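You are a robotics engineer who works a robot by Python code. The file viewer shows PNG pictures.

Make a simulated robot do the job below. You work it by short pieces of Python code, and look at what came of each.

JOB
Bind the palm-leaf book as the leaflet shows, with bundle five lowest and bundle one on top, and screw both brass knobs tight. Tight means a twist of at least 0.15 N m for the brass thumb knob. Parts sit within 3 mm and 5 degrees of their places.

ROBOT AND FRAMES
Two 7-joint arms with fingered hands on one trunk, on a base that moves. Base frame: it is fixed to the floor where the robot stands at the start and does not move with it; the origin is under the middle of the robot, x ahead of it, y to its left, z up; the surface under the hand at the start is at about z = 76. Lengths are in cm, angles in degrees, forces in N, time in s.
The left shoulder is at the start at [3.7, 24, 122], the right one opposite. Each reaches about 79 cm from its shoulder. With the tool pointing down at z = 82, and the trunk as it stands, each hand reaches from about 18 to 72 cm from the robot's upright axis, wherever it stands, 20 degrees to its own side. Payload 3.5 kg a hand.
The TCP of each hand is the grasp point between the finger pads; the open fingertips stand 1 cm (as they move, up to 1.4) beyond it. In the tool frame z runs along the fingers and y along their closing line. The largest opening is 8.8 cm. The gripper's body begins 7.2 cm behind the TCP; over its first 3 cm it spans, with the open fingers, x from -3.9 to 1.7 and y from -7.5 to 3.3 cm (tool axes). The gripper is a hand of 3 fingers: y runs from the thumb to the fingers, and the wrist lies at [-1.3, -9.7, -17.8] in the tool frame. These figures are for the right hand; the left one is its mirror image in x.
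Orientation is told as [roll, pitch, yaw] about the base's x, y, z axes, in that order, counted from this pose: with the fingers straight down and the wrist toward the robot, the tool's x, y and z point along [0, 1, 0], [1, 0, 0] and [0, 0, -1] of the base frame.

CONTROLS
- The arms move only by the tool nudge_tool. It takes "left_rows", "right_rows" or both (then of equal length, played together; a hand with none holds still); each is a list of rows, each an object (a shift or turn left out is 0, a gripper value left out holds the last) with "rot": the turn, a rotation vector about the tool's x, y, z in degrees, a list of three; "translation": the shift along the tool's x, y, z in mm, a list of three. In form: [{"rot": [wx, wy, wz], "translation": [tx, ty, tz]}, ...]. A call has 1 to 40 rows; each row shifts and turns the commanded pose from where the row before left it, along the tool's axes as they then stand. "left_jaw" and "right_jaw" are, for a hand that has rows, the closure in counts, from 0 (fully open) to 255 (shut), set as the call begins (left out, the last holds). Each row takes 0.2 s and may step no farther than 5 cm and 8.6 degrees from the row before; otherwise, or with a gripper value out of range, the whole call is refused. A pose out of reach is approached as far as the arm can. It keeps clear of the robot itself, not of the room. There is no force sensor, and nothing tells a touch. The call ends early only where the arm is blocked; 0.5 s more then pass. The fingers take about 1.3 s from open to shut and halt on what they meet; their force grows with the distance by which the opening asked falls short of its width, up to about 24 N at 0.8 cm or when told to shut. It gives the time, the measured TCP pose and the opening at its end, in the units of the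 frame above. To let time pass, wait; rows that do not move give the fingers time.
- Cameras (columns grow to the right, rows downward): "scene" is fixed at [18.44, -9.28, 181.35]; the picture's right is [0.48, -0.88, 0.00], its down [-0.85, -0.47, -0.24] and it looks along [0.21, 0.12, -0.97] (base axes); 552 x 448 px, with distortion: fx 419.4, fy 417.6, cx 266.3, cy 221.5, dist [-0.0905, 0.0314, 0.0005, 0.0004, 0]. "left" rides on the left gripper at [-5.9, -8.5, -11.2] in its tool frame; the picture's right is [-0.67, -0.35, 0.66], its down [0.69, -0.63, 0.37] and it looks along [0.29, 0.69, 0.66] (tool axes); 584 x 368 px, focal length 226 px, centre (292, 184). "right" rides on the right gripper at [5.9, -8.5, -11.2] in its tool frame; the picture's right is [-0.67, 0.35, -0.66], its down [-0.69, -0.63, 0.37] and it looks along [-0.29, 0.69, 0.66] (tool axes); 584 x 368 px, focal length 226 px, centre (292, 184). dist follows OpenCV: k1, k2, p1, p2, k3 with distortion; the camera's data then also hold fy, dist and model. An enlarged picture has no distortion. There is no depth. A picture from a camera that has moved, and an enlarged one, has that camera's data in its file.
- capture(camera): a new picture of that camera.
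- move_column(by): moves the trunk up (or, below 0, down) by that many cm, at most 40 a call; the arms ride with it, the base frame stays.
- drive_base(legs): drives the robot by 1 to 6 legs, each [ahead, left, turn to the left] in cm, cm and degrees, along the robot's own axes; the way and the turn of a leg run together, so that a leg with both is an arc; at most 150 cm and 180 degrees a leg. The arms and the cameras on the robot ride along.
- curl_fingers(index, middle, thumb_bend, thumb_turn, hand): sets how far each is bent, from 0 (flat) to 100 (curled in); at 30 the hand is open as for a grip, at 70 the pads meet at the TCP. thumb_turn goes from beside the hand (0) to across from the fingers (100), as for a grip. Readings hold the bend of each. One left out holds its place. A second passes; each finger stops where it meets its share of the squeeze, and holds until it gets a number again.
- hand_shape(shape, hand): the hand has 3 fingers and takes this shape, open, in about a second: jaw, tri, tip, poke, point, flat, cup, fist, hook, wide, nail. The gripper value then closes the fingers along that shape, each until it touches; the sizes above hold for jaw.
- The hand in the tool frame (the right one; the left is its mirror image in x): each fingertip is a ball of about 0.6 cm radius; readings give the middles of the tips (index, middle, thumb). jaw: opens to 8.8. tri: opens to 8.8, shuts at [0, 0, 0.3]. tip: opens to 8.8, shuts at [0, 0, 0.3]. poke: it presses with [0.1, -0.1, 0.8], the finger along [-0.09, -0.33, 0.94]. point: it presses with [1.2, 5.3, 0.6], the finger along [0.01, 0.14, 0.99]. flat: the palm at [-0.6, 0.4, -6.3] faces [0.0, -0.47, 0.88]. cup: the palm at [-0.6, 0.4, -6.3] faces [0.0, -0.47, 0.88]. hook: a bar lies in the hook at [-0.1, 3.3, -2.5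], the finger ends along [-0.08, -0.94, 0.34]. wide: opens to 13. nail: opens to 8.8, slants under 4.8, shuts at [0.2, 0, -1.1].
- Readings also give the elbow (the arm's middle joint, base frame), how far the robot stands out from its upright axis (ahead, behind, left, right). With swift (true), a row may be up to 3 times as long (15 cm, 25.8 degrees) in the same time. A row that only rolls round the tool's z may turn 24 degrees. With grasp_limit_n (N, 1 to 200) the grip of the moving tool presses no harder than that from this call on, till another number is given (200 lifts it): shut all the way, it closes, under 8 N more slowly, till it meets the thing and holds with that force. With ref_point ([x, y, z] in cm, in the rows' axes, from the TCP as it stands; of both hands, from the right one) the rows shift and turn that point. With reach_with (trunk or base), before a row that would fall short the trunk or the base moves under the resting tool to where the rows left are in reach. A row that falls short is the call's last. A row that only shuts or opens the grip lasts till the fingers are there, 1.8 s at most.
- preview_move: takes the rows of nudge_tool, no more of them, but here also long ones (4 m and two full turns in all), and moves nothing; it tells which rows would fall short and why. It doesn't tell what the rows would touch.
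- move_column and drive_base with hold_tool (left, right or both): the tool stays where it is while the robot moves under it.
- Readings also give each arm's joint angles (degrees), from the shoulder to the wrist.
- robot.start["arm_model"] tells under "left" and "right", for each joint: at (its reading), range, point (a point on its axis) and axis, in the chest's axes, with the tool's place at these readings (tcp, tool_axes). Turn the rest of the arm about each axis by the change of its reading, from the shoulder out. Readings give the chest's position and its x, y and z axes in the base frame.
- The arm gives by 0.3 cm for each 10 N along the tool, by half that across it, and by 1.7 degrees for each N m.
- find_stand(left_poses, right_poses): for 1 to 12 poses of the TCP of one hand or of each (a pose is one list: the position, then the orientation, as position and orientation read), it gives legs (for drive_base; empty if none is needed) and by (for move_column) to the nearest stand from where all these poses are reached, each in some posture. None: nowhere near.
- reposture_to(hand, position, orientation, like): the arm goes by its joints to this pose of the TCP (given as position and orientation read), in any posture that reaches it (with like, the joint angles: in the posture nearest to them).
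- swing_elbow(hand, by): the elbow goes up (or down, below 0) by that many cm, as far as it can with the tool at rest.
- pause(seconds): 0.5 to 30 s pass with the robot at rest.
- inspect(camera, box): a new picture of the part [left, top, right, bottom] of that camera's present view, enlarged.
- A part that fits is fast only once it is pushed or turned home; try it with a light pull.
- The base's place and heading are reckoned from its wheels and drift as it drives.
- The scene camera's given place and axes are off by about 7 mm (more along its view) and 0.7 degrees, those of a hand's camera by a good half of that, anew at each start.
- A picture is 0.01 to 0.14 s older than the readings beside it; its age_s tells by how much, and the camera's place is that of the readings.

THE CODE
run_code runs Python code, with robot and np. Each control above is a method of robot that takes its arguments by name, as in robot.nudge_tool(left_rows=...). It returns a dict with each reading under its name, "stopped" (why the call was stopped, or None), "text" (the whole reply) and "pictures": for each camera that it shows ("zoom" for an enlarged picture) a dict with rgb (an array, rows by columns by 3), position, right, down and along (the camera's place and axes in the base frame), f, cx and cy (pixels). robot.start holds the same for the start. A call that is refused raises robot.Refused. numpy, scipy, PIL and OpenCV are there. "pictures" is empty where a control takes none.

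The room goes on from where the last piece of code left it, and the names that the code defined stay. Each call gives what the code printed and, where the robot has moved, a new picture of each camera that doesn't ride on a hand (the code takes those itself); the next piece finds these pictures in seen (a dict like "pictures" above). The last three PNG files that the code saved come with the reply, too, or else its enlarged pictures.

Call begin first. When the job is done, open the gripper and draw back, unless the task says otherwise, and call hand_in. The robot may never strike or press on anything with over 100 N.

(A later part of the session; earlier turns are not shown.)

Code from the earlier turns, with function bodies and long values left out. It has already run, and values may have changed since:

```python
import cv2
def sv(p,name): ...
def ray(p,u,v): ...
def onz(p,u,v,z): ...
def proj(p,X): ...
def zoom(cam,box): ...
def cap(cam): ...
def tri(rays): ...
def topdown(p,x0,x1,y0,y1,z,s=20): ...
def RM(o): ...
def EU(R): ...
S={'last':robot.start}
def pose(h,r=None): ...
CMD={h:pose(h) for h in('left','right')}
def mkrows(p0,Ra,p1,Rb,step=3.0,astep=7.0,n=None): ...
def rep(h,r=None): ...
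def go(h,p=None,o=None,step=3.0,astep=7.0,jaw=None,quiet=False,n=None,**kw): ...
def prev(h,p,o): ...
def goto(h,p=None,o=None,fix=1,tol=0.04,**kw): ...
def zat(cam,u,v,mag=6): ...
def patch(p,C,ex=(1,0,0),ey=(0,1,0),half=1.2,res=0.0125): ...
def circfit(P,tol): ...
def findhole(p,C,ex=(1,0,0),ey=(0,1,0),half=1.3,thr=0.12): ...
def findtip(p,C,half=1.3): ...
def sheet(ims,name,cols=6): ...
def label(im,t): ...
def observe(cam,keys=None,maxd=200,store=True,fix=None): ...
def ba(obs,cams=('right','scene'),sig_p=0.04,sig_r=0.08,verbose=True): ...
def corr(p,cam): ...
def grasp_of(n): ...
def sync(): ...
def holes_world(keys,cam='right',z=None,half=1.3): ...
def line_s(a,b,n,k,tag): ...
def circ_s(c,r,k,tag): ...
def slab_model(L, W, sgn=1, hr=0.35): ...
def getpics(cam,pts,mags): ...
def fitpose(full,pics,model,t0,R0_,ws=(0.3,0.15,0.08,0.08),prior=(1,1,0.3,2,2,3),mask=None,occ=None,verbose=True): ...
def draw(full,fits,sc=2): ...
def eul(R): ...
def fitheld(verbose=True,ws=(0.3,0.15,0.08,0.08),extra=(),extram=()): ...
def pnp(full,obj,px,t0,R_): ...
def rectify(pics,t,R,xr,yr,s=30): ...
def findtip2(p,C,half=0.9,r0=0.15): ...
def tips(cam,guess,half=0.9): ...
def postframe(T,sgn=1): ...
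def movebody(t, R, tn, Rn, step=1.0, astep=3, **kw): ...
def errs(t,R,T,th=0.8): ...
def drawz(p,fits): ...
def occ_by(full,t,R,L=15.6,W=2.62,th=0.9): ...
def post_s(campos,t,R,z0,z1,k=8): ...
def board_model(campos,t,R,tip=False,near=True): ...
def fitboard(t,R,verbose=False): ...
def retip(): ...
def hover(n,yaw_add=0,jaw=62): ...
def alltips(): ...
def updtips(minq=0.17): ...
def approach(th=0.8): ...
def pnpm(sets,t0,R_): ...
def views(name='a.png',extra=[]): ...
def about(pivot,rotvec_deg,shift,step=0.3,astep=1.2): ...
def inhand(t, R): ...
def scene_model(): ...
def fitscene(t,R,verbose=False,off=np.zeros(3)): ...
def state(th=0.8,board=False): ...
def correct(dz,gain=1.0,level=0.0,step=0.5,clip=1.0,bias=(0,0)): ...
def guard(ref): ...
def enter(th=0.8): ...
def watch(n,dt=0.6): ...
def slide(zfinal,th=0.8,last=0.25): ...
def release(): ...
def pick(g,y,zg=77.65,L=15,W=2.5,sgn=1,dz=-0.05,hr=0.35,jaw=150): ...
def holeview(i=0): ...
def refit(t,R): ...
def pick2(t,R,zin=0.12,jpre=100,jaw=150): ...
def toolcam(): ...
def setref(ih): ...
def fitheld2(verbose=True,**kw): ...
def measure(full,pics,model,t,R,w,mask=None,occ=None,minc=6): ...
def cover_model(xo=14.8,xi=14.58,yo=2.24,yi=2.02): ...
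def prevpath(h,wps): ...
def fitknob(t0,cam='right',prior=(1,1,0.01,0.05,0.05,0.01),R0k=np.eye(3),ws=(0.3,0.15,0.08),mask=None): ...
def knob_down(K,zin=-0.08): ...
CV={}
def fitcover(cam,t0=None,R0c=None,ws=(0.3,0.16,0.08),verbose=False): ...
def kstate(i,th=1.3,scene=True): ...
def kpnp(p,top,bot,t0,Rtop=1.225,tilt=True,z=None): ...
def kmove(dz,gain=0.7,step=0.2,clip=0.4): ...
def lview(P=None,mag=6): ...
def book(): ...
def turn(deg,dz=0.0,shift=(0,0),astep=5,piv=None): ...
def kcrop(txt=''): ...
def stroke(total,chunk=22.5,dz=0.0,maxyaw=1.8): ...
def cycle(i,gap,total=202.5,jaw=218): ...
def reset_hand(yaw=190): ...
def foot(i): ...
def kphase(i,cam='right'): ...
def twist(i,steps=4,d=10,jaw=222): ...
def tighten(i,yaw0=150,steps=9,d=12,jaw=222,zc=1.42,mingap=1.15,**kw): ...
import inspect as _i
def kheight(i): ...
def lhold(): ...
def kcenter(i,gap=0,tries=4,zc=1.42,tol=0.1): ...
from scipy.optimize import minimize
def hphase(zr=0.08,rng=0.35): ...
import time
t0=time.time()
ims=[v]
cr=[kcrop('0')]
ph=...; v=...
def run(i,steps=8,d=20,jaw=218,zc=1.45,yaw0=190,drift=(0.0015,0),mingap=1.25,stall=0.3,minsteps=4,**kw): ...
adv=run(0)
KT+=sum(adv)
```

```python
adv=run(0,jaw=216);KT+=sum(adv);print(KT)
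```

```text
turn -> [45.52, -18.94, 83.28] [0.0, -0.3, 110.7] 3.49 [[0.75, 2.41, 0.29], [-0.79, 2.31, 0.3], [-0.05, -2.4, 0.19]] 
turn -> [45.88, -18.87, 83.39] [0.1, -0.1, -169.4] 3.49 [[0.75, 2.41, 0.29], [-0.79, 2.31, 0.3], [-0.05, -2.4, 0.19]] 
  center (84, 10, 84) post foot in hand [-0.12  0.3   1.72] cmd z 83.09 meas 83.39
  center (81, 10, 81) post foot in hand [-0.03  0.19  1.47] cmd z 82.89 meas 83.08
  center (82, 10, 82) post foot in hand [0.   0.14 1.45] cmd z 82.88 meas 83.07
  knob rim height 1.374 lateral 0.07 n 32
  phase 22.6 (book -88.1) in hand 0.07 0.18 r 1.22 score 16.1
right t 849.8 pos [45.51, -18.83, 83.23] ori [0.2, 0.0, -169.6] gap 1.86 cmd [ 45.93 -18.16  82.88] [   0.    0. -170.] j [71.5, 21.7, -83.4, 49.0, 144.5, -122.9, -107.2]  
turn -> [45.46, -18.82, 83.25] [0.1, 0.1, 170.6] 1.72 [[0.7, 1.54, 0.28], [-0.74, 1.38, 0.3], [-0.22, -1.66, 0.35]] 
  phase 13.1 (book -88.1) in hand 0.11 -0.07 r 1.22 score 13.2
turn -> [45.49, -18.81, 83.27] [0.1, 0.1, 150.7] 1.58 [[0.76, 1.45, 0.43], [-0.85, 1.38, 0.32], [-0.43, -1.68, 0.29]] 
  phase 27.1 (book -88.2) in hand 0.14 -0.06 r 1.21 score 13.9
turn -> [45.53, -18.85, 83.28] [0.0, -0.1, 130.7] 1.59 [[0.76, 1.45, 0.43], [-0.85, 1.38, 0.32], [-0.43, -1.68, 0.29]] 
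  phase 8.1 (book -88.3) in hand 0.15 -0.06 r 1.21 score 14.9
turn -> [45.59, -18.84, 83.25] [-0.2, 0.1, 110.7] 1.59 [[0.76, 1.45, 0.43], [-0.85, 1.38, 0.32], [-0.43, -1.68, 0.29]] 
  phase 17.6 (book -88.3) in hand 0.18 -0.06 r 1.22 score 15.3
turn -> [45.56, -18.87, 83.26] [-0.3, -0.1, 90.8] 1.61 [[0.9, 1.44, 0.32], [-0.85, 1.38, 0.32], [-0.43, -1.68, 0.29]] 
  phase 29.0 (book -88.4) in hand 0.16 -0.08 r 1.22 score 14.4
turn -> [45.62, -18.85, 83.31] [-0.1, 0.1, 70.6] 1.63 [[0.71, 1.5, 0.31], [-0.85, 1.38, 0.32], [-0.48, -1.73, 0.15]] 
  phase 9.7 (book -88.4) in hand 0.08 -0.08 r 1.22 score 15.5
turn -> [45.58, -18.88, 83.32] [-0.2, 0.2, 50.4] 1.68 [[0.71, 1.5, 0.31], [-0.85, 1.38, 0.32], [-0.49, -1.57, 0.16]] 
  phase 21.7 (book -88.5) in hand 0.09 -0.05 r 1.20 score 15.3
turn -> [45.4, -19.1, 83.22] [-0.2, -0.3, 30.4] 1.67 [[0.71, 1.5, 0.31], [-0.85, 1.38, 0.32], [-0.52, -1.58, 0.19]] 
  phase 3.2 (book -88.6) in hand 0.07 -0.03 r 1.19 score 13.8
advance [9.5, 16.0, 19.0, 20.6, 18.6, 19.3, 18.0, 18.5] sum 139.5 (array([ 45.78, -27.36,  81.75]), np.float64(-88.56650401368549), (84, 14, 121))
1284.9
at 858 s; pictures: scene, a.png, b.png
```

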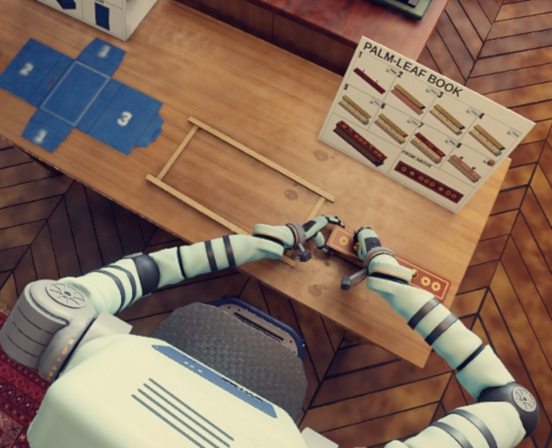

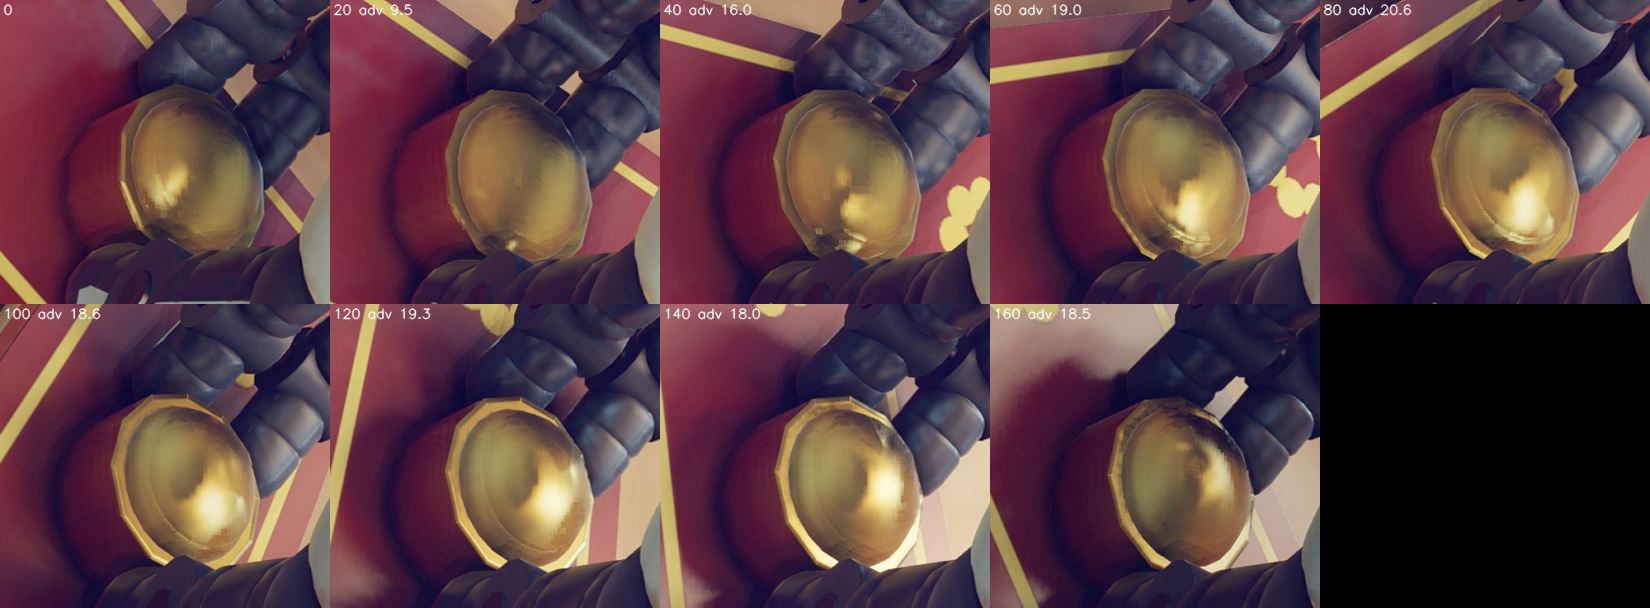

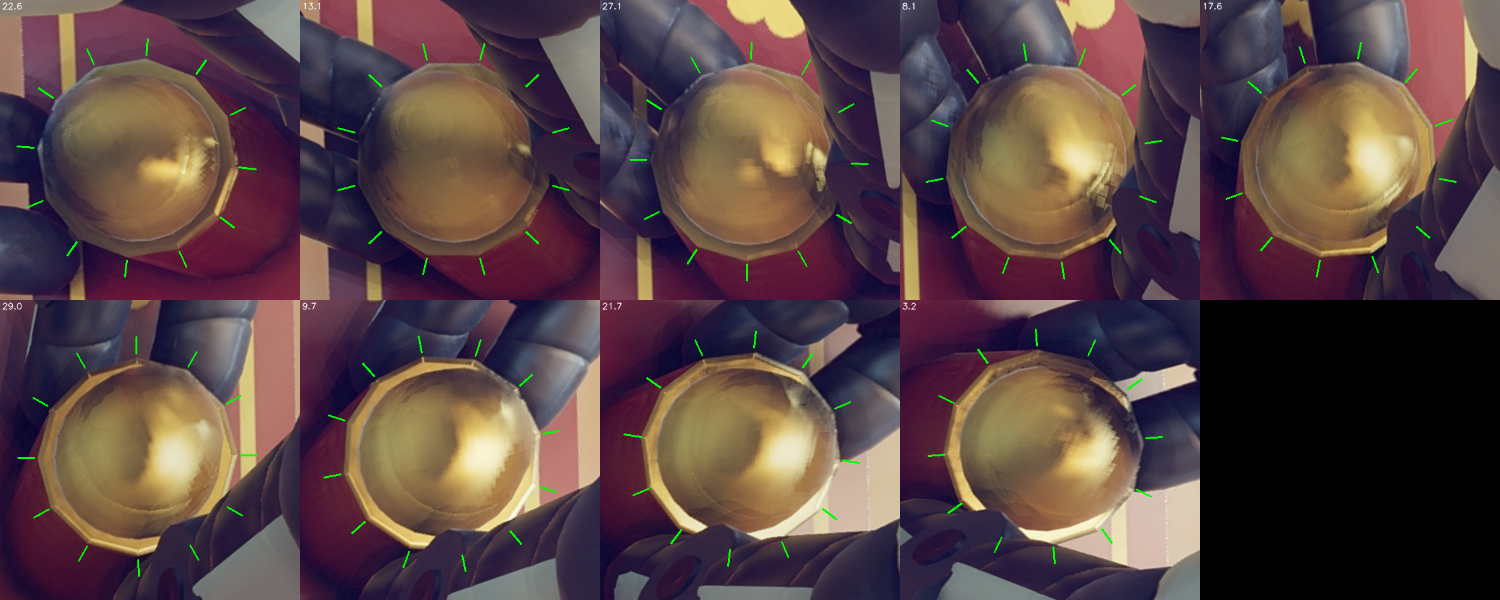

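```python
adv=run(0,jaw=220,d=14,steps=11,zc=1.44,stall=0.2,minsteps=5);KT+=sum(adv);print(KT)
```

```text
turn -> [45.65, -18.79, 83.28] [0.0, -0.4, 110.6] 3.55 [[0.77, 2.31, 0.3], [-0.73, 2.32, 0.29], [-0.02, -2.47, 0.17]] 
turn -> [45.67, -18.76, 83.3] [-0.2, -0.3, -169.5] 3.56 [[0.77, 2.31, 0.3], [-0.73, 2.32, 0.29], [-0.02, -2.47, 0.17]] 
  center (80, 9, 80) post foot in hand [0.03 0.28 1.57] cmd z 83.03 meas 83.30
  center (82, 11, 84) post foot in hand [-0.03  0.1   1.52] cmd z 82.93 meas 83.18
  center (83, 11, 84) post foot in hand [-0.04  0.08  1.48] cmd z 82.87 meas 83.16
  knob rim height 1.362 lateral 0.07 n 33
  phase 1.7 (book -88.6) in hand 0.05 0.10 r 1.22 score 15.3
right t 868.4 pos [45.48, -18.86, 83.19] ori [-0.1, -0.3, -169.6] gap 1.69 cmd [ 45.98 -18.2   82.87] [   0.    0. -170.] j [71.3, 22.0, -83.1, 49.2, 144.7, -123.3, -107.1]  
turn -> [45.51, -18.87, 83.19] [0.0, 0.0, 176.7] 1.59 [[0.78, 1.48, 0.4], [-0.73, 1.41, 0.46], [-0.31, -1.66, 0.32]] 
  phase 1.2 (book -88.5) in hand 0.07 -0.02 r 1.21 score 12.3
turn -> [45.47, -18.93, 83.18] [0.0, 0.0, 162.7] 1.58 [[0.83, 1.28, 0.33], [-0.82, 1.36, 0.29], [-0.55, -1.59, 0.12]] 
  phase 26.0 (book -88.5) in hand 0.02 -0.01 r 1.21 score 13.5
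turn -> [45.47, -18.88, 83.18] [0.1, 0.0, 148.7] 1.56 [[0.83, 1.28, 0.33], [-0.6, 1.4, 0.23], [-0.56, -1.61, 0.26]] 
  phase 16.3 (book -88.6) in hand 0.06 -0.06 r 1.21 score 14.6
turn -> [45.6, -18.99, 83.22] [0.2, -0.1, 134.8] 1.6 [[0.79, 1.54, 0.32], [-0.6, 1.4, 0.23], [-0.56, -1.61, 0.26]] 
  phase 3.3 (book -88.6) in hand 0.13 -0.04 r 1.21 score 15.5
turn -> [45.55, -19.03, 83.25] [0.1, -0.2, 120.9] 1.58 [[0.77, 1.35, 0.3], [-0.6, 1.4, 0.23], [-0.56, -1.61, 0.26]] 
  phase 23.9 (book -88.7) in hand 0.11 -0.07 r 1.22 score 15.7
turn -> [45.53, -18.92, 83.27] [-0.2, 0.2, 106.9] 1.53 [[0.84, 1.46, 0.37], [-0.71, 1.48, 0.3], [-0.7, -1.57, 0.17]] 
  phase 11.2 (book -88.7) in hand 0.11 -0.06 r 1.22 score 16.2
turn -> [45.51, -18.94, 83.3] [-0.2, -0.1, 92.5] 1.49 [[0.84, 1.46, 0.37], [-0.71, 1.48, 0.3], [-0.7, -1.57, 0.17]] 
  phase 0.2 (book -88.8) in hand 0.12 -0.11 r 1.22 score 15.4
turn -> [45.56, -18.93, 83.27] [0.0, -0.2, 78.8] 1.52 [[0.91, 1.48, 0.28], [-0.68, 1.4, 0.33], [-0.86, -1.6, 0.2]] 
  phase 20.3 (book -88.8) in hand 0.12 -0.11 r 1.22 score 14.7
turn -> [45.45, -19.08, 83.2] [-0.2, -0.1, 64.5] 1.52 [[0.91, 1.48, 0.28], [-0.68, 1.4, 0.33], [-0.88, -1.55, 0.22]] 
  phase 7.7 (book -88.8) in hand 0.11 -0.14 r 1.22 score 15.6
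turn -> [45.53, -19.05, 83.26] [0.0, 0.0, 50.6] 1.4 [[0.91, 1.48, 0.28], [-0.71, 1.35, 0.31], [-1.1, -1.36, 0.16]] 
  phase 0.3 (book -88.9) in hand 0.15 -0.16 r 1.22 score 15.2
turn -> [45.57, -19.15, 83.36] [0.0, -0.2, 36.8] 1.18 [[0.83, 1.35, 0.45], [-0.73, 1.16, 0.28], [-1.06, -1.41, 0.2]] 
  phase 1.6 (book -89.0) in hand 0.29 -0.21 r 1.20 score 14.1
advance [0.5, 5.2, 9.6, 13.0, 9.4, 12.8, 11.0, 9.8, 12.7, 7.4, -1.3] sum 90.1 (array([ 45.6 , -27.41,  81.75]), np.float64(-89.0427161413057), (63, 14, 91))
1375.0
at 878 s; pictures: scene, a.png, b.png
```

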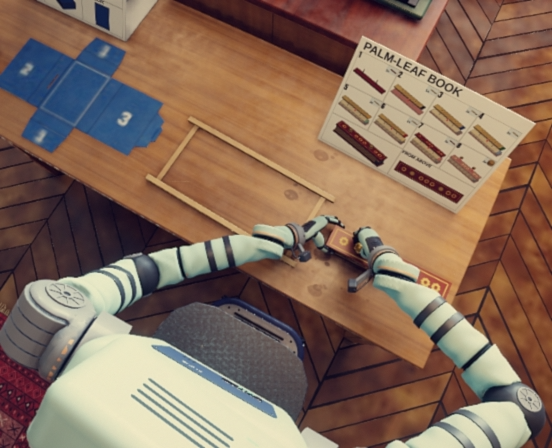

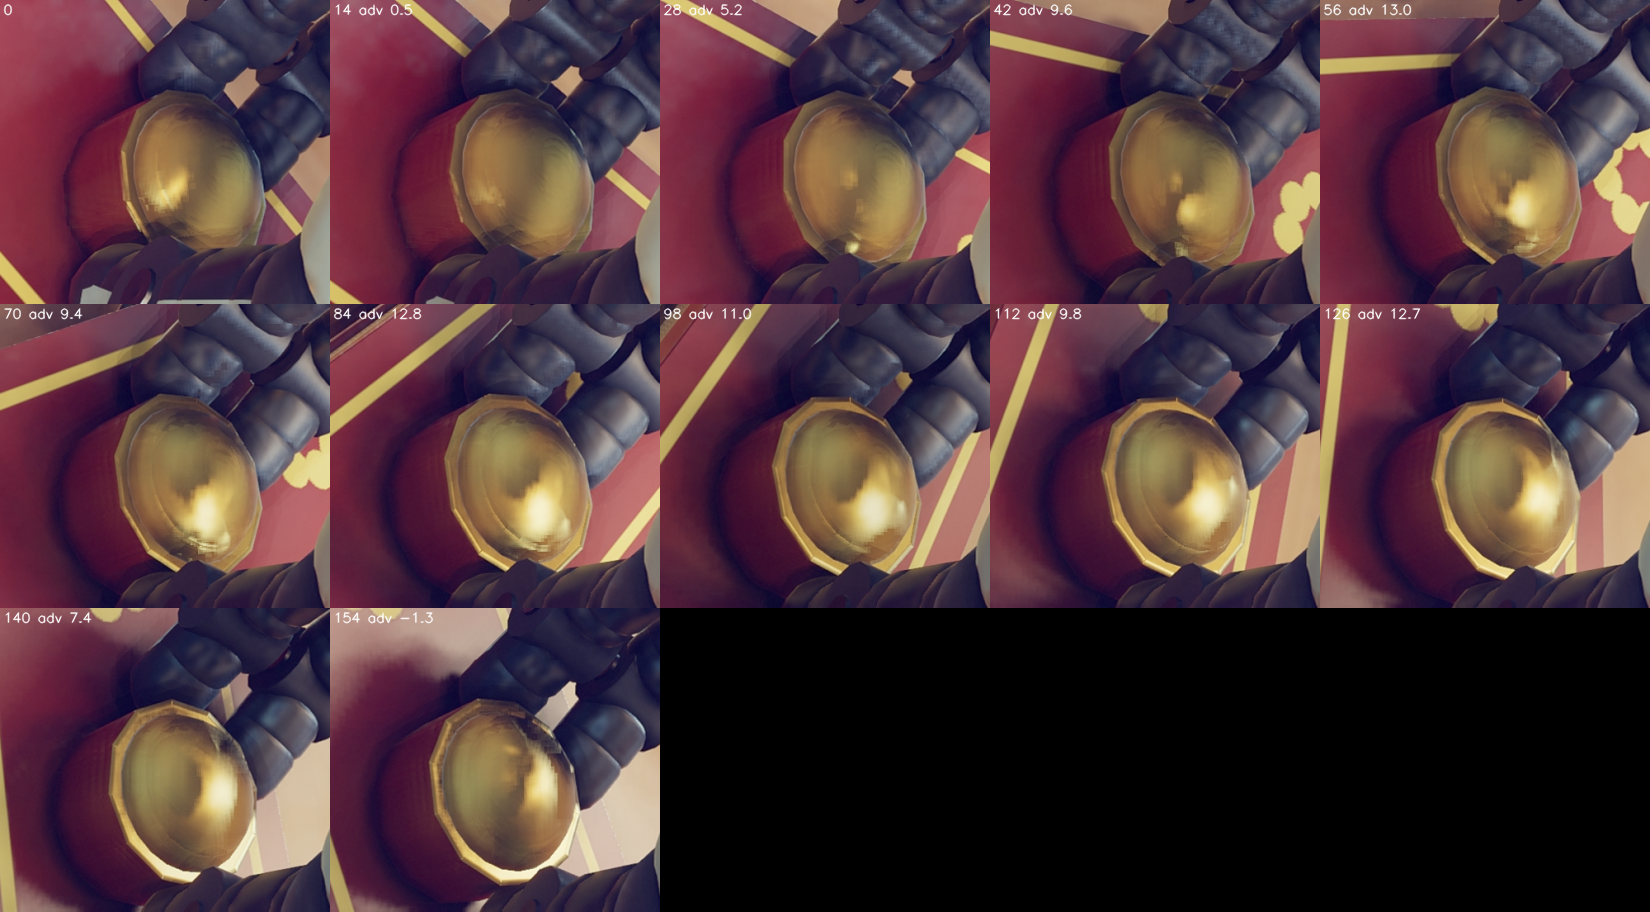

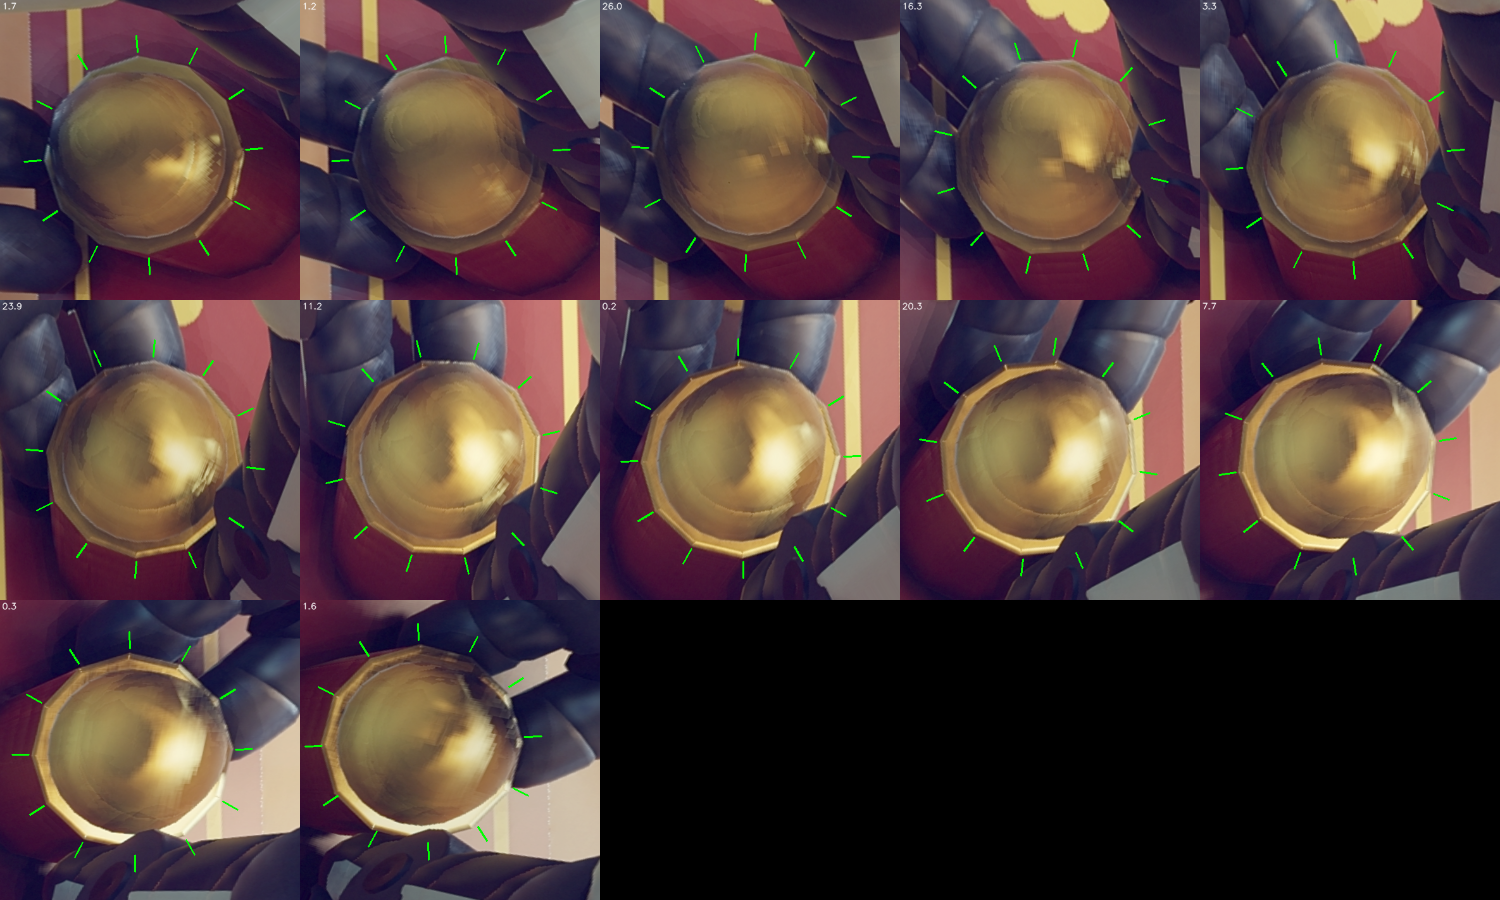

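```python
print({k:v for k,v in S['last'].items() if k.startswith('right') and k not in('right_joints',)})
go('right',CMD['right'][0]+[0,0,0.05],jaw=150,n=4)
print(hphase(rng=0.3)[0])
reset_hand(150)
go('right',CMD['right'][0]+[0,0,3],step=0.6)
r=go('right',jaw=190,n=4);print({k:v for k,v in r.items() if k.startswith('right')})
print(r['text'])
```

```text
{'right_position': [45.57, -19.15, 83.36], 'right_orientation': [0.0, -0.2, 36.8], 'right_finger_gap': 1.18, 'right_shape': 'tri', 'right_bend': [62.0, 65.0, 65.0, 100.0], 'right_fingertips': [[0.83, 1.35, 0.45], [-0.73, 1.16, 0.28], [-1.06, -1.41, 0.2]], 'right_joint angles': [53.0, 54.3, -77.3, 105.8, 47.4, -47.0, 58.5], 'right_elbow': [25.53, -49.09, 112.12], "right joints allow a turn about the tool's z of": [120.0, -20.0]}
right t 879.6 pos [45.4, -18.9, 83.12] ori [0.1, 0.0, 36.6] gap 3.51 cmd [ 46.03 -18.17  82.92] [ 0.  0. 36.] j [52.8, 54.1, -77.3, 106.1, 47.3, -47.4, 59.0]  
  phase 29.1 (book -89.1) in hand -0.12 -0.12 r 1.19 score 15.6
29.13260800024048
turn -> [45.43, -19.17, 83.49] [0.2, -0.1, 93.7] 3.5 [[0.67, 2.41, 0.31], [-0.63, 2.36, 0.24], [0.03, -2.51, 0.23]] 
turn -> [45.65, -19.03, 83.4] [-0.1, -0.2, 150.7] 3.5 [[0.67, 2.41, 0.31], [-0.63, 2.36, 0.24], [0.03, -2.51, 0.23]] 
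right t 885.8 pos [45.76, -18.98, 86.45] ori [-0.1, -0.1, 150.5] gap 3.5 cmd [ 46.17 -18.25  86.02] [  0.   0. 150.] j [70.1, 35.3, -79.6, 62.4, 148.6, -102.0, -84.5]  
right t 887.2 pos [45.76, -18.99, 86.4] ori [-0.1, -0.2, 150.6] gap 2.22 cmd [ 46.17 -18.25  86.02] [  0.   0. 150.] j [70.0, 35.3, -79.7, 62.2, 148.6, -102.1, -84.6]  
{'right_position': [45.76, -18.99, 86.4], 'right_orientation': [-0.1, -0.2, 150.6], 'right_finger_gap': 2.22, 'right_shape': 'tri', 'right_bend': [60.0, 59.0, 60.0, 100.0], 'right_fingertips': [[0.79, 1.72, 0.27], [-0.71, 1.71, 0.31], [0.01, -1.79, 0.24]], 'right_joint angles': [70.0, 35.3, -79.7, 62.2, 148.6, -102.1, -84.6], 'right_elbow': [32.49, -38.31, 114.4], "right joints allow a turn about the tool's z of": [80.0, -150.0]}
time_s: 887.2
left_position: [45.69, -13.61, 79.22]
left_orientation: [-50.3, 0.3, 3.3]
left_finger_gap: 4.15
left_shape: jaw
left_bend: [50.0, 52.0, 54.0, 100.0]
left_fingertips: [[-0.5, 2.77, 0.41], [1.03, 2.57, 0.25], [-0.03, -2.94, 0.3]]
left_joint angles: [21.5, 9.0, -43.9, 80.6, 19.2, -32.0, 80.4]
left_elbow: [14.41, 19.82, 94.7]
right_position: [45.76, -18.99, 86.4]
right_orientation: [-0.1, -0.2, 150.6]
right_finger_gap: 2.22
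right_shape: tri
right_bend: [60.0, 59.0, 60.0, 100.0]
right_fingertips: [[0.79, 1.72, 0.27], [-0.71, 1.71, 0.31], [0.01, -1.79, 0.24]]
right_joint angles: [70.0, 35.3, -79.7, 62.2, 148.6, -102.1, -84.6]
right_elbow: [32.49, -38.31, 114.4]
right joints allow a turn about the tool's z of: [80.0, -150.0]
trunk travel left (down, up): [-30.0, 15.4]
robot x, y, heading: [0.34, -5.89, 0.5]
stands out: [60.4, 23.0, 33.1, 39.8]
chest position: [-0.61, -5.97, 122.42]
chest axes: [[0.9977, 0.0096, -0.0678], [-0.0096, 1.0, 0.0004], [0.0678, 0.0002, 0.9977]]
at 887 s; pictures: scene, 5126_zoom.png, 5127_zoom.png, 5128_zoom.png
```

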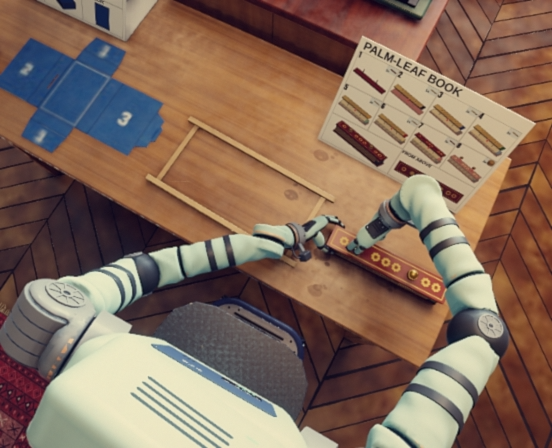

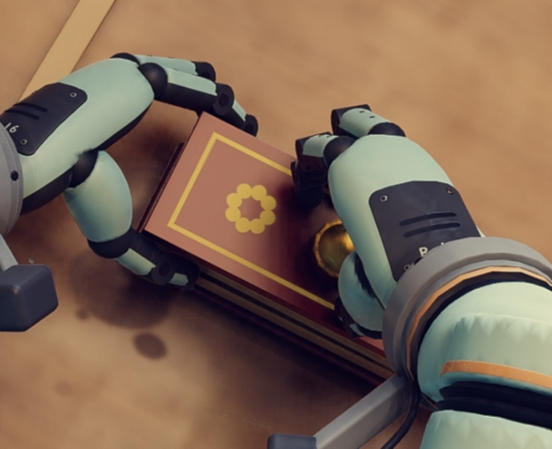

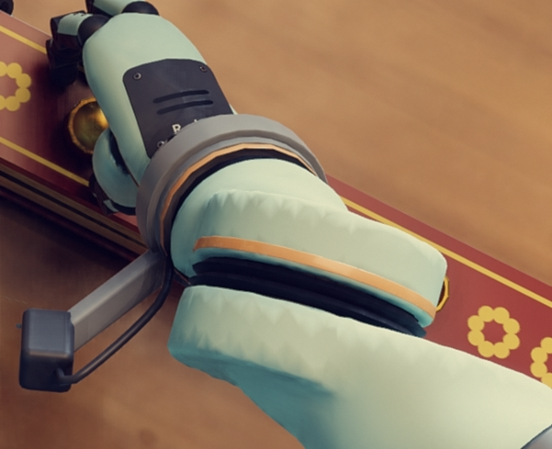

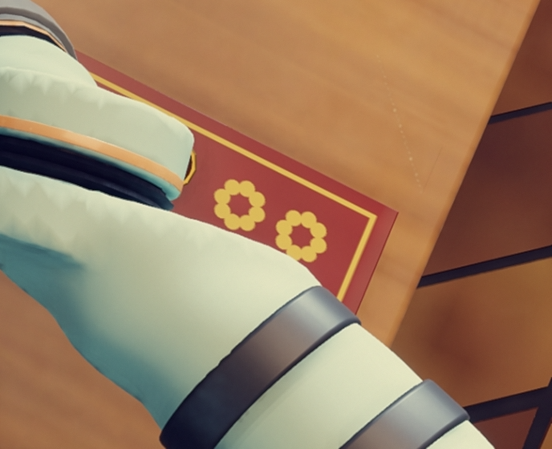

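```python
def cf(**kw):
    r=robot.curl_fingers(hand='right',**kw);S['last']=r
    print(kw,'->',r['right_bend'],r['right_fingertips'],r['right_finger_gap'],r['right_shape'],r['stopped'] or '');return r
cf(thumb_turn=95);cf(thumb_turn=90);cf(thumb_turn=80);sv(cap('right'),'a.png');cf(thumb_turn=100)
cf(index=55,middle=55,thumb_bend=55)
cf(index=60,middle=60,thumb_bend=60);sv(cap('right'),'b.png')
cf(index=65,middle=65,thumb_bend=65)
```

```text
{'thumb_turn': 95} -> [60.0, 59.0, 59.0, 97.0] [[0.79, 1.72, 0.27], [-0.71, 1.71, 0.31], [0.55, -1.86, 0.23]] 2.09 fingers 
{'thumb_turn': 90} -> [60.0, 59.0, 59.0, 93.0] [[0.79, 1.72, 0.27], [-0.71, 1.71, 0.31], [1.07, -2.01, 0.32]] 2.21 fingers 
{'thumb_turn': 80} -> [60.0, 59.0, 61.0, 84.0] [[0.79, 1.72, 0.27], [-0.71, 1.71, 0.31], [2.26, -2.02, 0.08]] 2.51 fingers 
{'thumb_turn': 100} -> [60.0, 59.0, 60.0, 100.0] [[0.79, 1.72, 0.27], [-0.71, 1.71, 0.31], [-0.04, -1.91, 0.31]] 2.1 fingers 
{'index': 55, 'middle': 55, 'thumb_bend': 55} -> [55.0, 55.0, 57.0, 100.0] [[0.52, 2.21, 0.32], [-0.89, 2.12, 0.38], [-0.01, -2.31, 0.31]] 3.05 fingers 
{'index': 60, 'middle': 60, 'thumb_bend': 60} -> [60.0, 60.0, 59.0, 100.0] [[0.48, 1.7, 0.28], [-0.89, 1.69, 0.4], [0.06, -1.79, 0.25]] 2.02 fingers 
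{'index': 65, 'middle': 65, 'thumb_bend': 65} -> [65.0, 65.0, 65.0, 100.0] [[0.5, 1.07, 0.33], [-0.88, 1.17, 0.44], [0.01, -1.18, 0.3]] 0.92 fingers
at 894 s; pictures: scene, a.png, b.png
```

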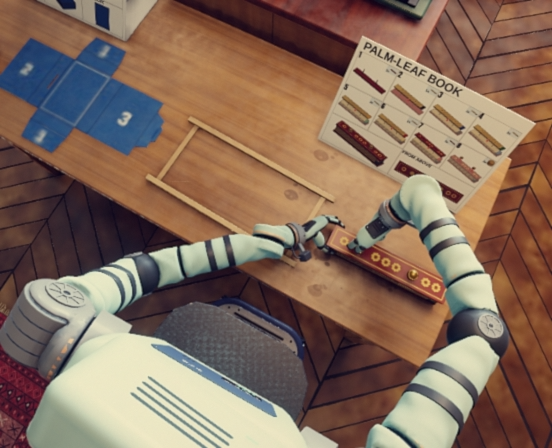

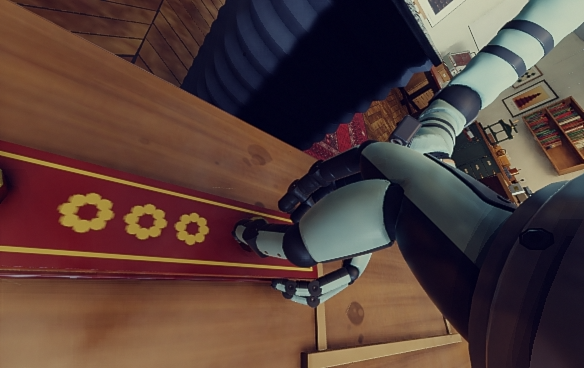

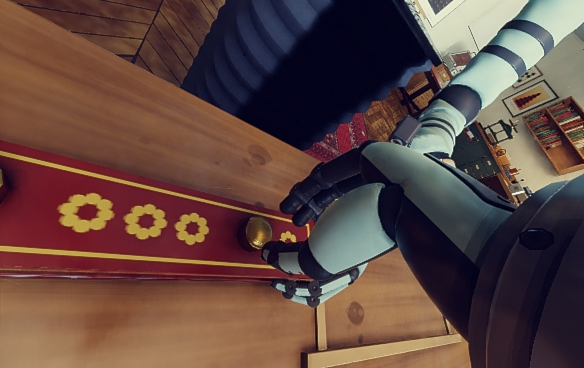

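```python
robot.hand_shape(shape='tri',hand='right')
r=go('right',jaw=150,n=5);print(r['right_fingertips'],r['right_shape'])
turn(25,astep=8)
CV['right']=(CV['scene'][0]+[0.02,0.37,0.1],CV['scene'][1])
print(foot(0))
go('right',CMD['right'][0]+[0,0,-2.0],step=0.5)
ih,q=foot(0);print(ih,q)
pc,Rc=CMD['right'];go('right',pc+Rc@np.array([ih[0]*0.8,(ih[1]-0.06)*0.8,ih[2]-1.75]),step=0.4)
kcenter(0,zc=1.44);kheight(0)
ph,v=hphase(rng=0.2);ims=[v];cr=[kcrop('open')]
def meas(txt=''):
    global ph
    p2,v=hphase();a=(ph-p2+8)%30-8;ph=p2;ims.append(v);cr.append(kcrop(f'{txt} adv {a:.1f}'));print('   >>',txt,'adv %.1f'%a);return a
def show():
    sheet(cr,'a.png',5);sheet([cv2.resize(i,(300,300)) for i in ims],'b.png',5)
r=go('right',jaw=220,n=5);print(r['right_fingertips'],r['right_bend']);meas('grip')
turn(-14,astep=7);meas('14')
cf(thumb_turn=95);meas('tt95')
show()
```

```text
right t 896.6 pos [45.76, -18.99, 86.4] ori [-0.1, -0.2, 150.6] gap 3.59 cmd [ 46.17 -18.25  86.02] [  0.   0. 150.] j [70.0, 35.3, -79.7, 62.2, 148.6, -102.1, -84.6]  
[[0.65, 2.45, 0.42], [-0.79, 2.41, 0.25], [0.01, -2.54, 0.32]] tri
turn -> [45.63, -18.93, 86.34] [0.2, -0.2, 175.4] 3.59 [[0.65, 2.45, 0.42], [-0.79, 2.41, 0.25], [0.01, -2.54, 0.32]] 
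(array([-0.1 ,  0.26,  4.64]), (87, 4, 89))
right t 899.0 pos [45.55, -18.87, 84.41] ori [0.2, -0.2, 175.3] gap 3.59 cmd [ 46.2  -18.22  84.02] [  0.   0. 175.] j [70.9, 26.1, -81.1, 52.3, 147.4, -117.8, -97.6]  
[-0.02  0.21  2.67] (79, 3, 81)
right t 900.1 pos [45.6, -18.93, 83.32] ori [0.3, -0.2, 175.3] gap 3.59 cmd [ 46.08 -18.19  83.09] [  0.   0. 175.] j [69.9, 24.9, -80.9, 50.4, 146.2, -117.3, -98.9]  
  center (73, 4, 76) post foot in hand [-0.06  0.18  1.7 ] cmd z 83.09 meas 83.32
  center (71, 4, 74) post foot in hand [-0.03  0.17  1.53] cmd z 82.90 meas 83.20
  center (72, 5, 75) post foot in hand [-0.03  0.03  1.48] cmd z 82.83 meas 83.11
  knob rim height 1.339 lateral 0.09 n 33
  phase 29.1 (book -89.1) in hand 0.10 0.04 r 1.21 score 16.3
right t 902.4 pos [45.32, -18.95, 83.15] ori [0.2, -0.1, 175.1] gap 1.7 cmd [ 45.91 -18.12  82.83] [  0.   0. 175.] j [69.7, 25.1, -80.8, 51.0, 145.9, -116.9, -98.8]  
[[0.82, 1.44, 0.41], [-0.75, 1.44, 0.3], [-0.13, -1.74, 0.33]] [61.0, 63.0, 61.0, 100.0]
  phase 29.1 (book -89.1) in hand 0.14 -0.11 r 1.21 score 12.5
   >> grip adv -0.0
turn -> [45.32, -18.98, 83.14] [0.0, 0.0, 161.7] 1.49 [[0.73, 1.45, 0.44], [-0.7, 1.42, 0.37], [-0.55, -1.84, 0.28]] 
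  phase 29.1 (book -89.0) in hand 0.07 -0.13 r 1.21 score 13.9
   >> 14 adv 0.0
{'thumb_turn': 95} -> [62.0, 63.0, 64.0, 100.0] [[0.73, 1.45, 0.44], [-0.67, 1.27, 0.28], [-0.17, -1.87, 0.3]] 1.91 fingers 
  phase 27.8 (book -89.1) in hand 0.21 -0.16 r 1.21 score 13.6
   >> tt95 adv 1.3
at 904 s; pictures: scene, a.png, b.png
```

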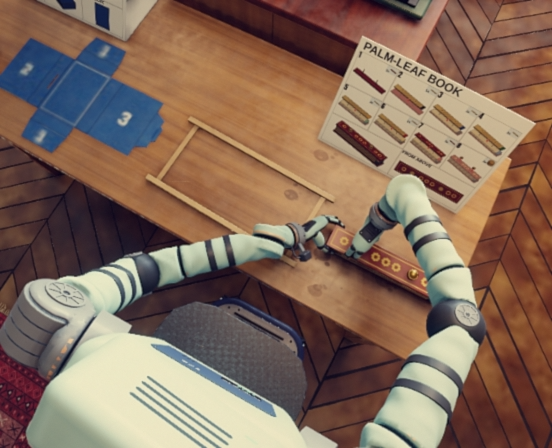

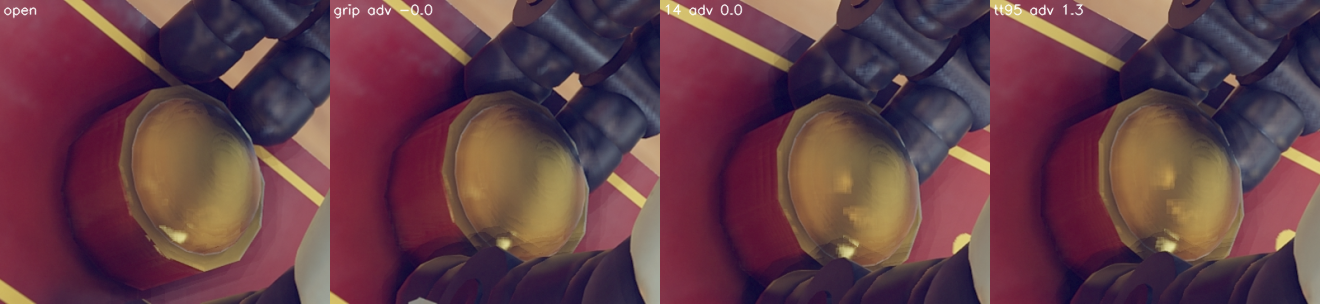

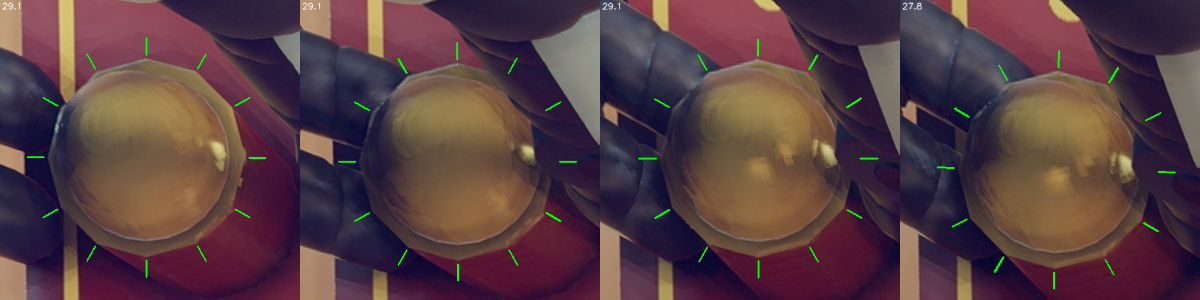

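```python
for k in range(4):
    turn(-10,astep=5,shift=(0.015,0));meas(f't{k}')
    print(S['last']['right_bend'])
    if S['last']['right_finger_gap']<1.2:break
show()
```

```text
turn -> [45.37, -18.78, 83.32] [-0.3, -0.1, 151.7] 1.94 [[0.73, 1.45, 0.44], [-0.75, 1.26, 0.4], [-0.17, -1.87, 0.3]] 
  phase 19.5 (book -89.1) in hand 0.26 -0.19 r 1.21 score 14.2
   >> t0 adv 8.4
[61.0, 63.0, 64.0, 100.0]
turn -> [45.44, -18.78, 83.15] [-0.3, 0.1, 141.9] 1.95 [[0.78, 1.49, 0.42], [-0.75, 1.26, 0.25], [-0.17, -1.87, 0.3]] 
  phase 11.1 (book -89.2) in hand 0.28 -0.19 r 1.21 score 14.8
   >> t1 adv 8.4
[61.0, 63.0, 64.0, 100.0]
turn -> [45.48, -18.82, 83.16] [0.0, 0.0, 132.2] 1.95 [[0.78, 1.49, 0.42], [-0.71, 1.26, 0.43], [-0.33, -1.79, 0.33]] 
  phase 4.0 (book -89.2) in hand 0.28 -0.20 r 1.21 score 15.2
   >> t2 adv 7.1
[61.0, 63.0, 64.0, 100.0]
turn -> [45.42, -18.84, 83.32] [-0.3, 0.0, 121.8] 1.99 [[0.78, 1.49, 0.42], [-0.71, 1.26, 0.43], [-0.33, -1.79, 0.33]] 
  phase 26.8 (book -89.2) in hand 0.30 -0.21 r 1.21 score 16.3
   >> t3 adv 7.1
[61.0, 63.0, 64.0, 100.0]
at 907 s; pictures: scene, a.png, b.png
```

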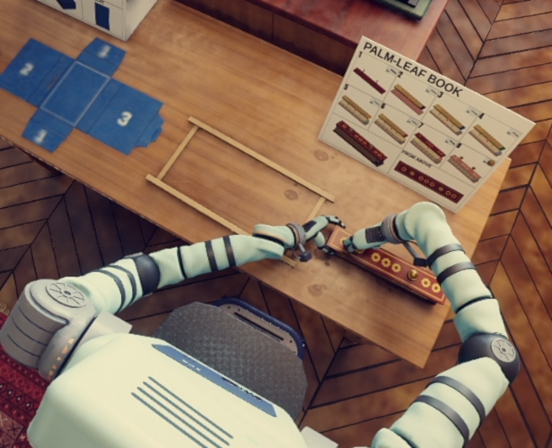

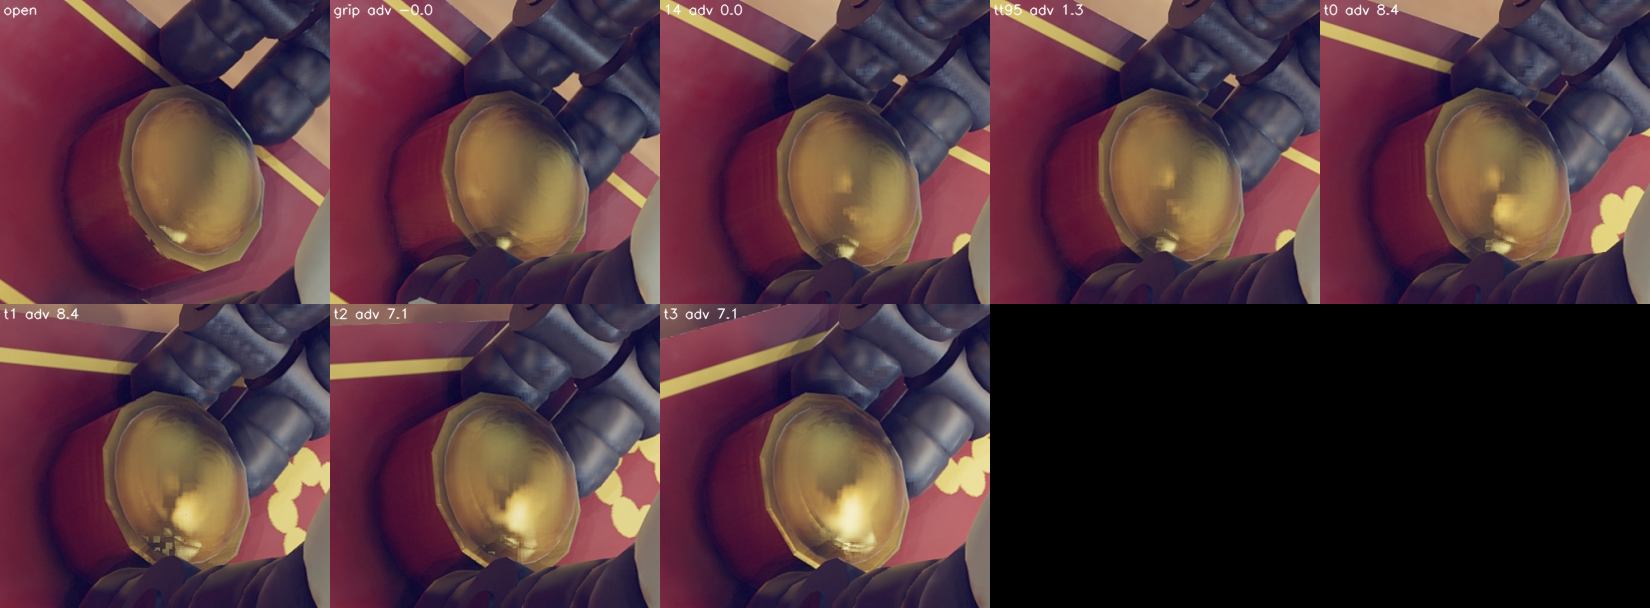

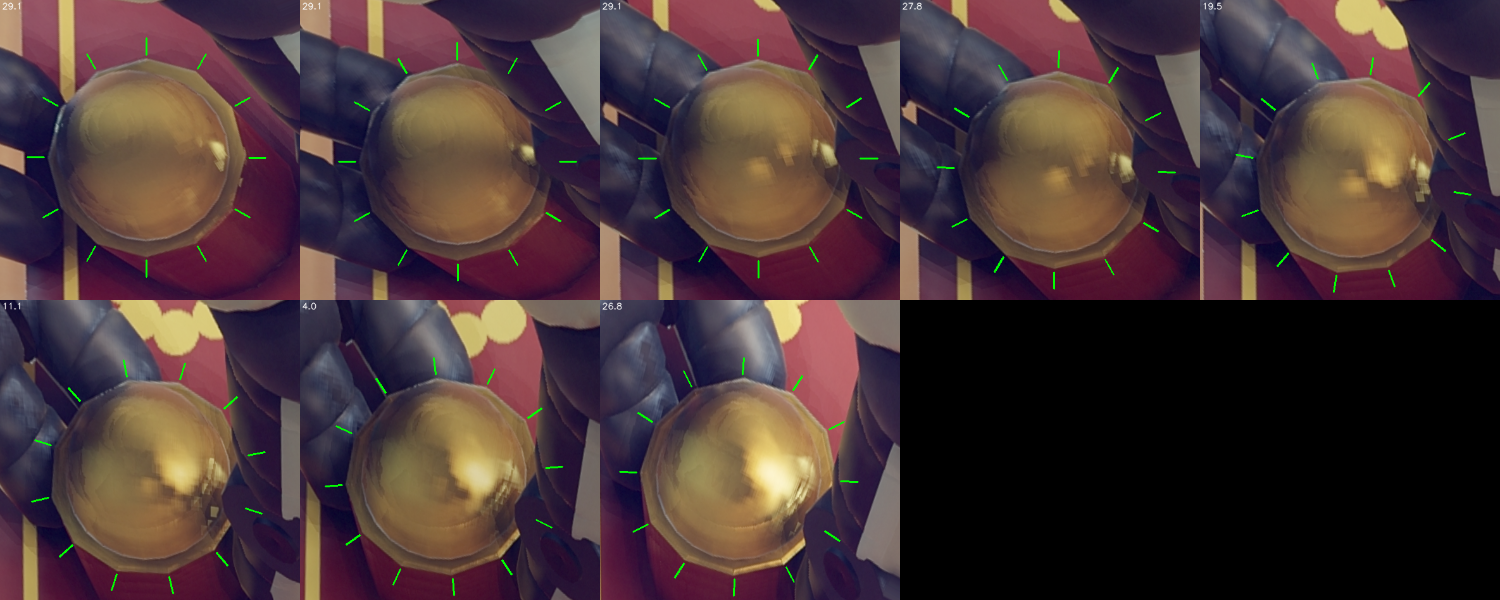

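```python
KT+=32.3;ims=[];cr=[]
for k in range(8):
    if S['last']['right_fingertips'][2][0]<-0.3 and k in(0,3):
        cf(thumb_turn=92 if k==0 else 89);KT+=meas('tt')
    turn(-10,astep=5,shift=(0.015,0));a=meas(f't{k}');KT+=a
    if S['last']['right_finger_gap']<1.2 or a<1.5:break
print(KT);show()
```

```text
{'thumb_turn': 92} -> [60.0, 64.0, 64.0, 100.0] [[0.78, 1.49, 0.42], [-0.7, 1.38, 0.32], [-0.18, -1.76, 0.21]] 2.03 fingers 
  phase 26.6 (book -89.3) in hand 0.38 -0.21 r 1.21 score 15.7
   >> tt adv 0.3
turn -> [45.45, -18.88, 83.3] [-0.4, 0.2, 111.9] 2.06 [[0.73, 1.63, 0.47], [-0.71, 1.1, 0.3], [-0.18, -1.76, 0.21]] 
  phase 22.1 (book -89.3) in hand 0.44 -0.18 r 1.21 score 15.9
   >> t0 adv 4.5
turn -> [45.57, -18.78, 83.33] [-0.4, 0.1, 101.8] 1.93 [[0.77, 1.55, 0.4], [-0.72, 0.97, 0.34], [-0.27, -1.82, 0.29]] 
  phase 25.0 (book -89.5) in hand 0.41 -0.21 r 1.18 score 8.5
   >> t1 adv -2.9
1409.0955400262196
at 910 s; pictures: scene, a.png, b.png
```

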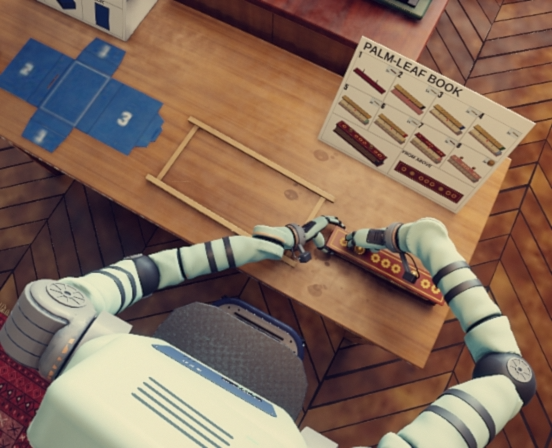

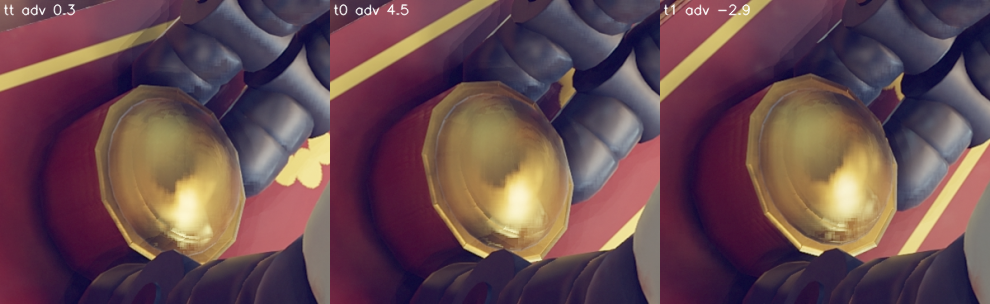

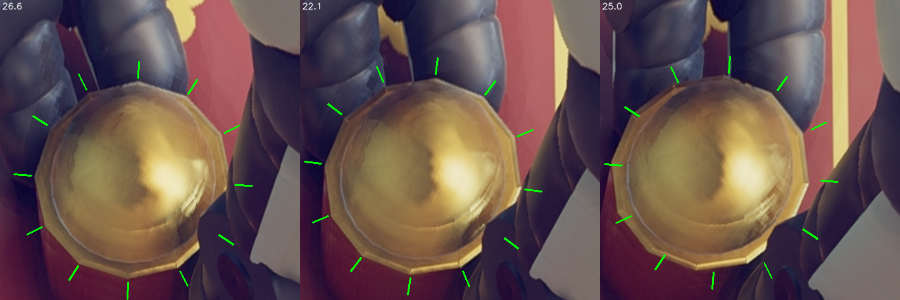

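```python
src=_i.getsource(hphase).replace("    print(f'  phase","    S['ih']=ih;S['sc']=-best[0]\n    print(f'  phase").replace("rng=0.35","rng=0.48").replace("half=1.9","half=2.0").replace("rng+.01,.03)","rng+.01,.04)")
exec(src)
def openhand():
    r=go('right',jaw=150,n=5,quiet=True)
    if r['right_shape']!='tri':
        print('shape',r['right_shape'],r['right_fingertips'],r['right_finger_gap'])
    return r
r=openhand();print(r['right_shape'],r['right_fingertips'],r['right_finger_gap'])
print(hphase()[0]);print(foot(0));sv(cap('right'),'a.png')
```

```text
tri [[0.63, 2.45, 0.34], [-0.76, 2.36, 0.3], [-0.11, -2.29, 0.26]] 3.4
  phase 21.3 (book -89.5) in hand -0.04 -0.19 r 1.22 score 16.7
21.33942759941121
(array([-0.24,  0.33,  1.42]), (42, 0, 42))
at 912 s; pictures: scene, a.png
```

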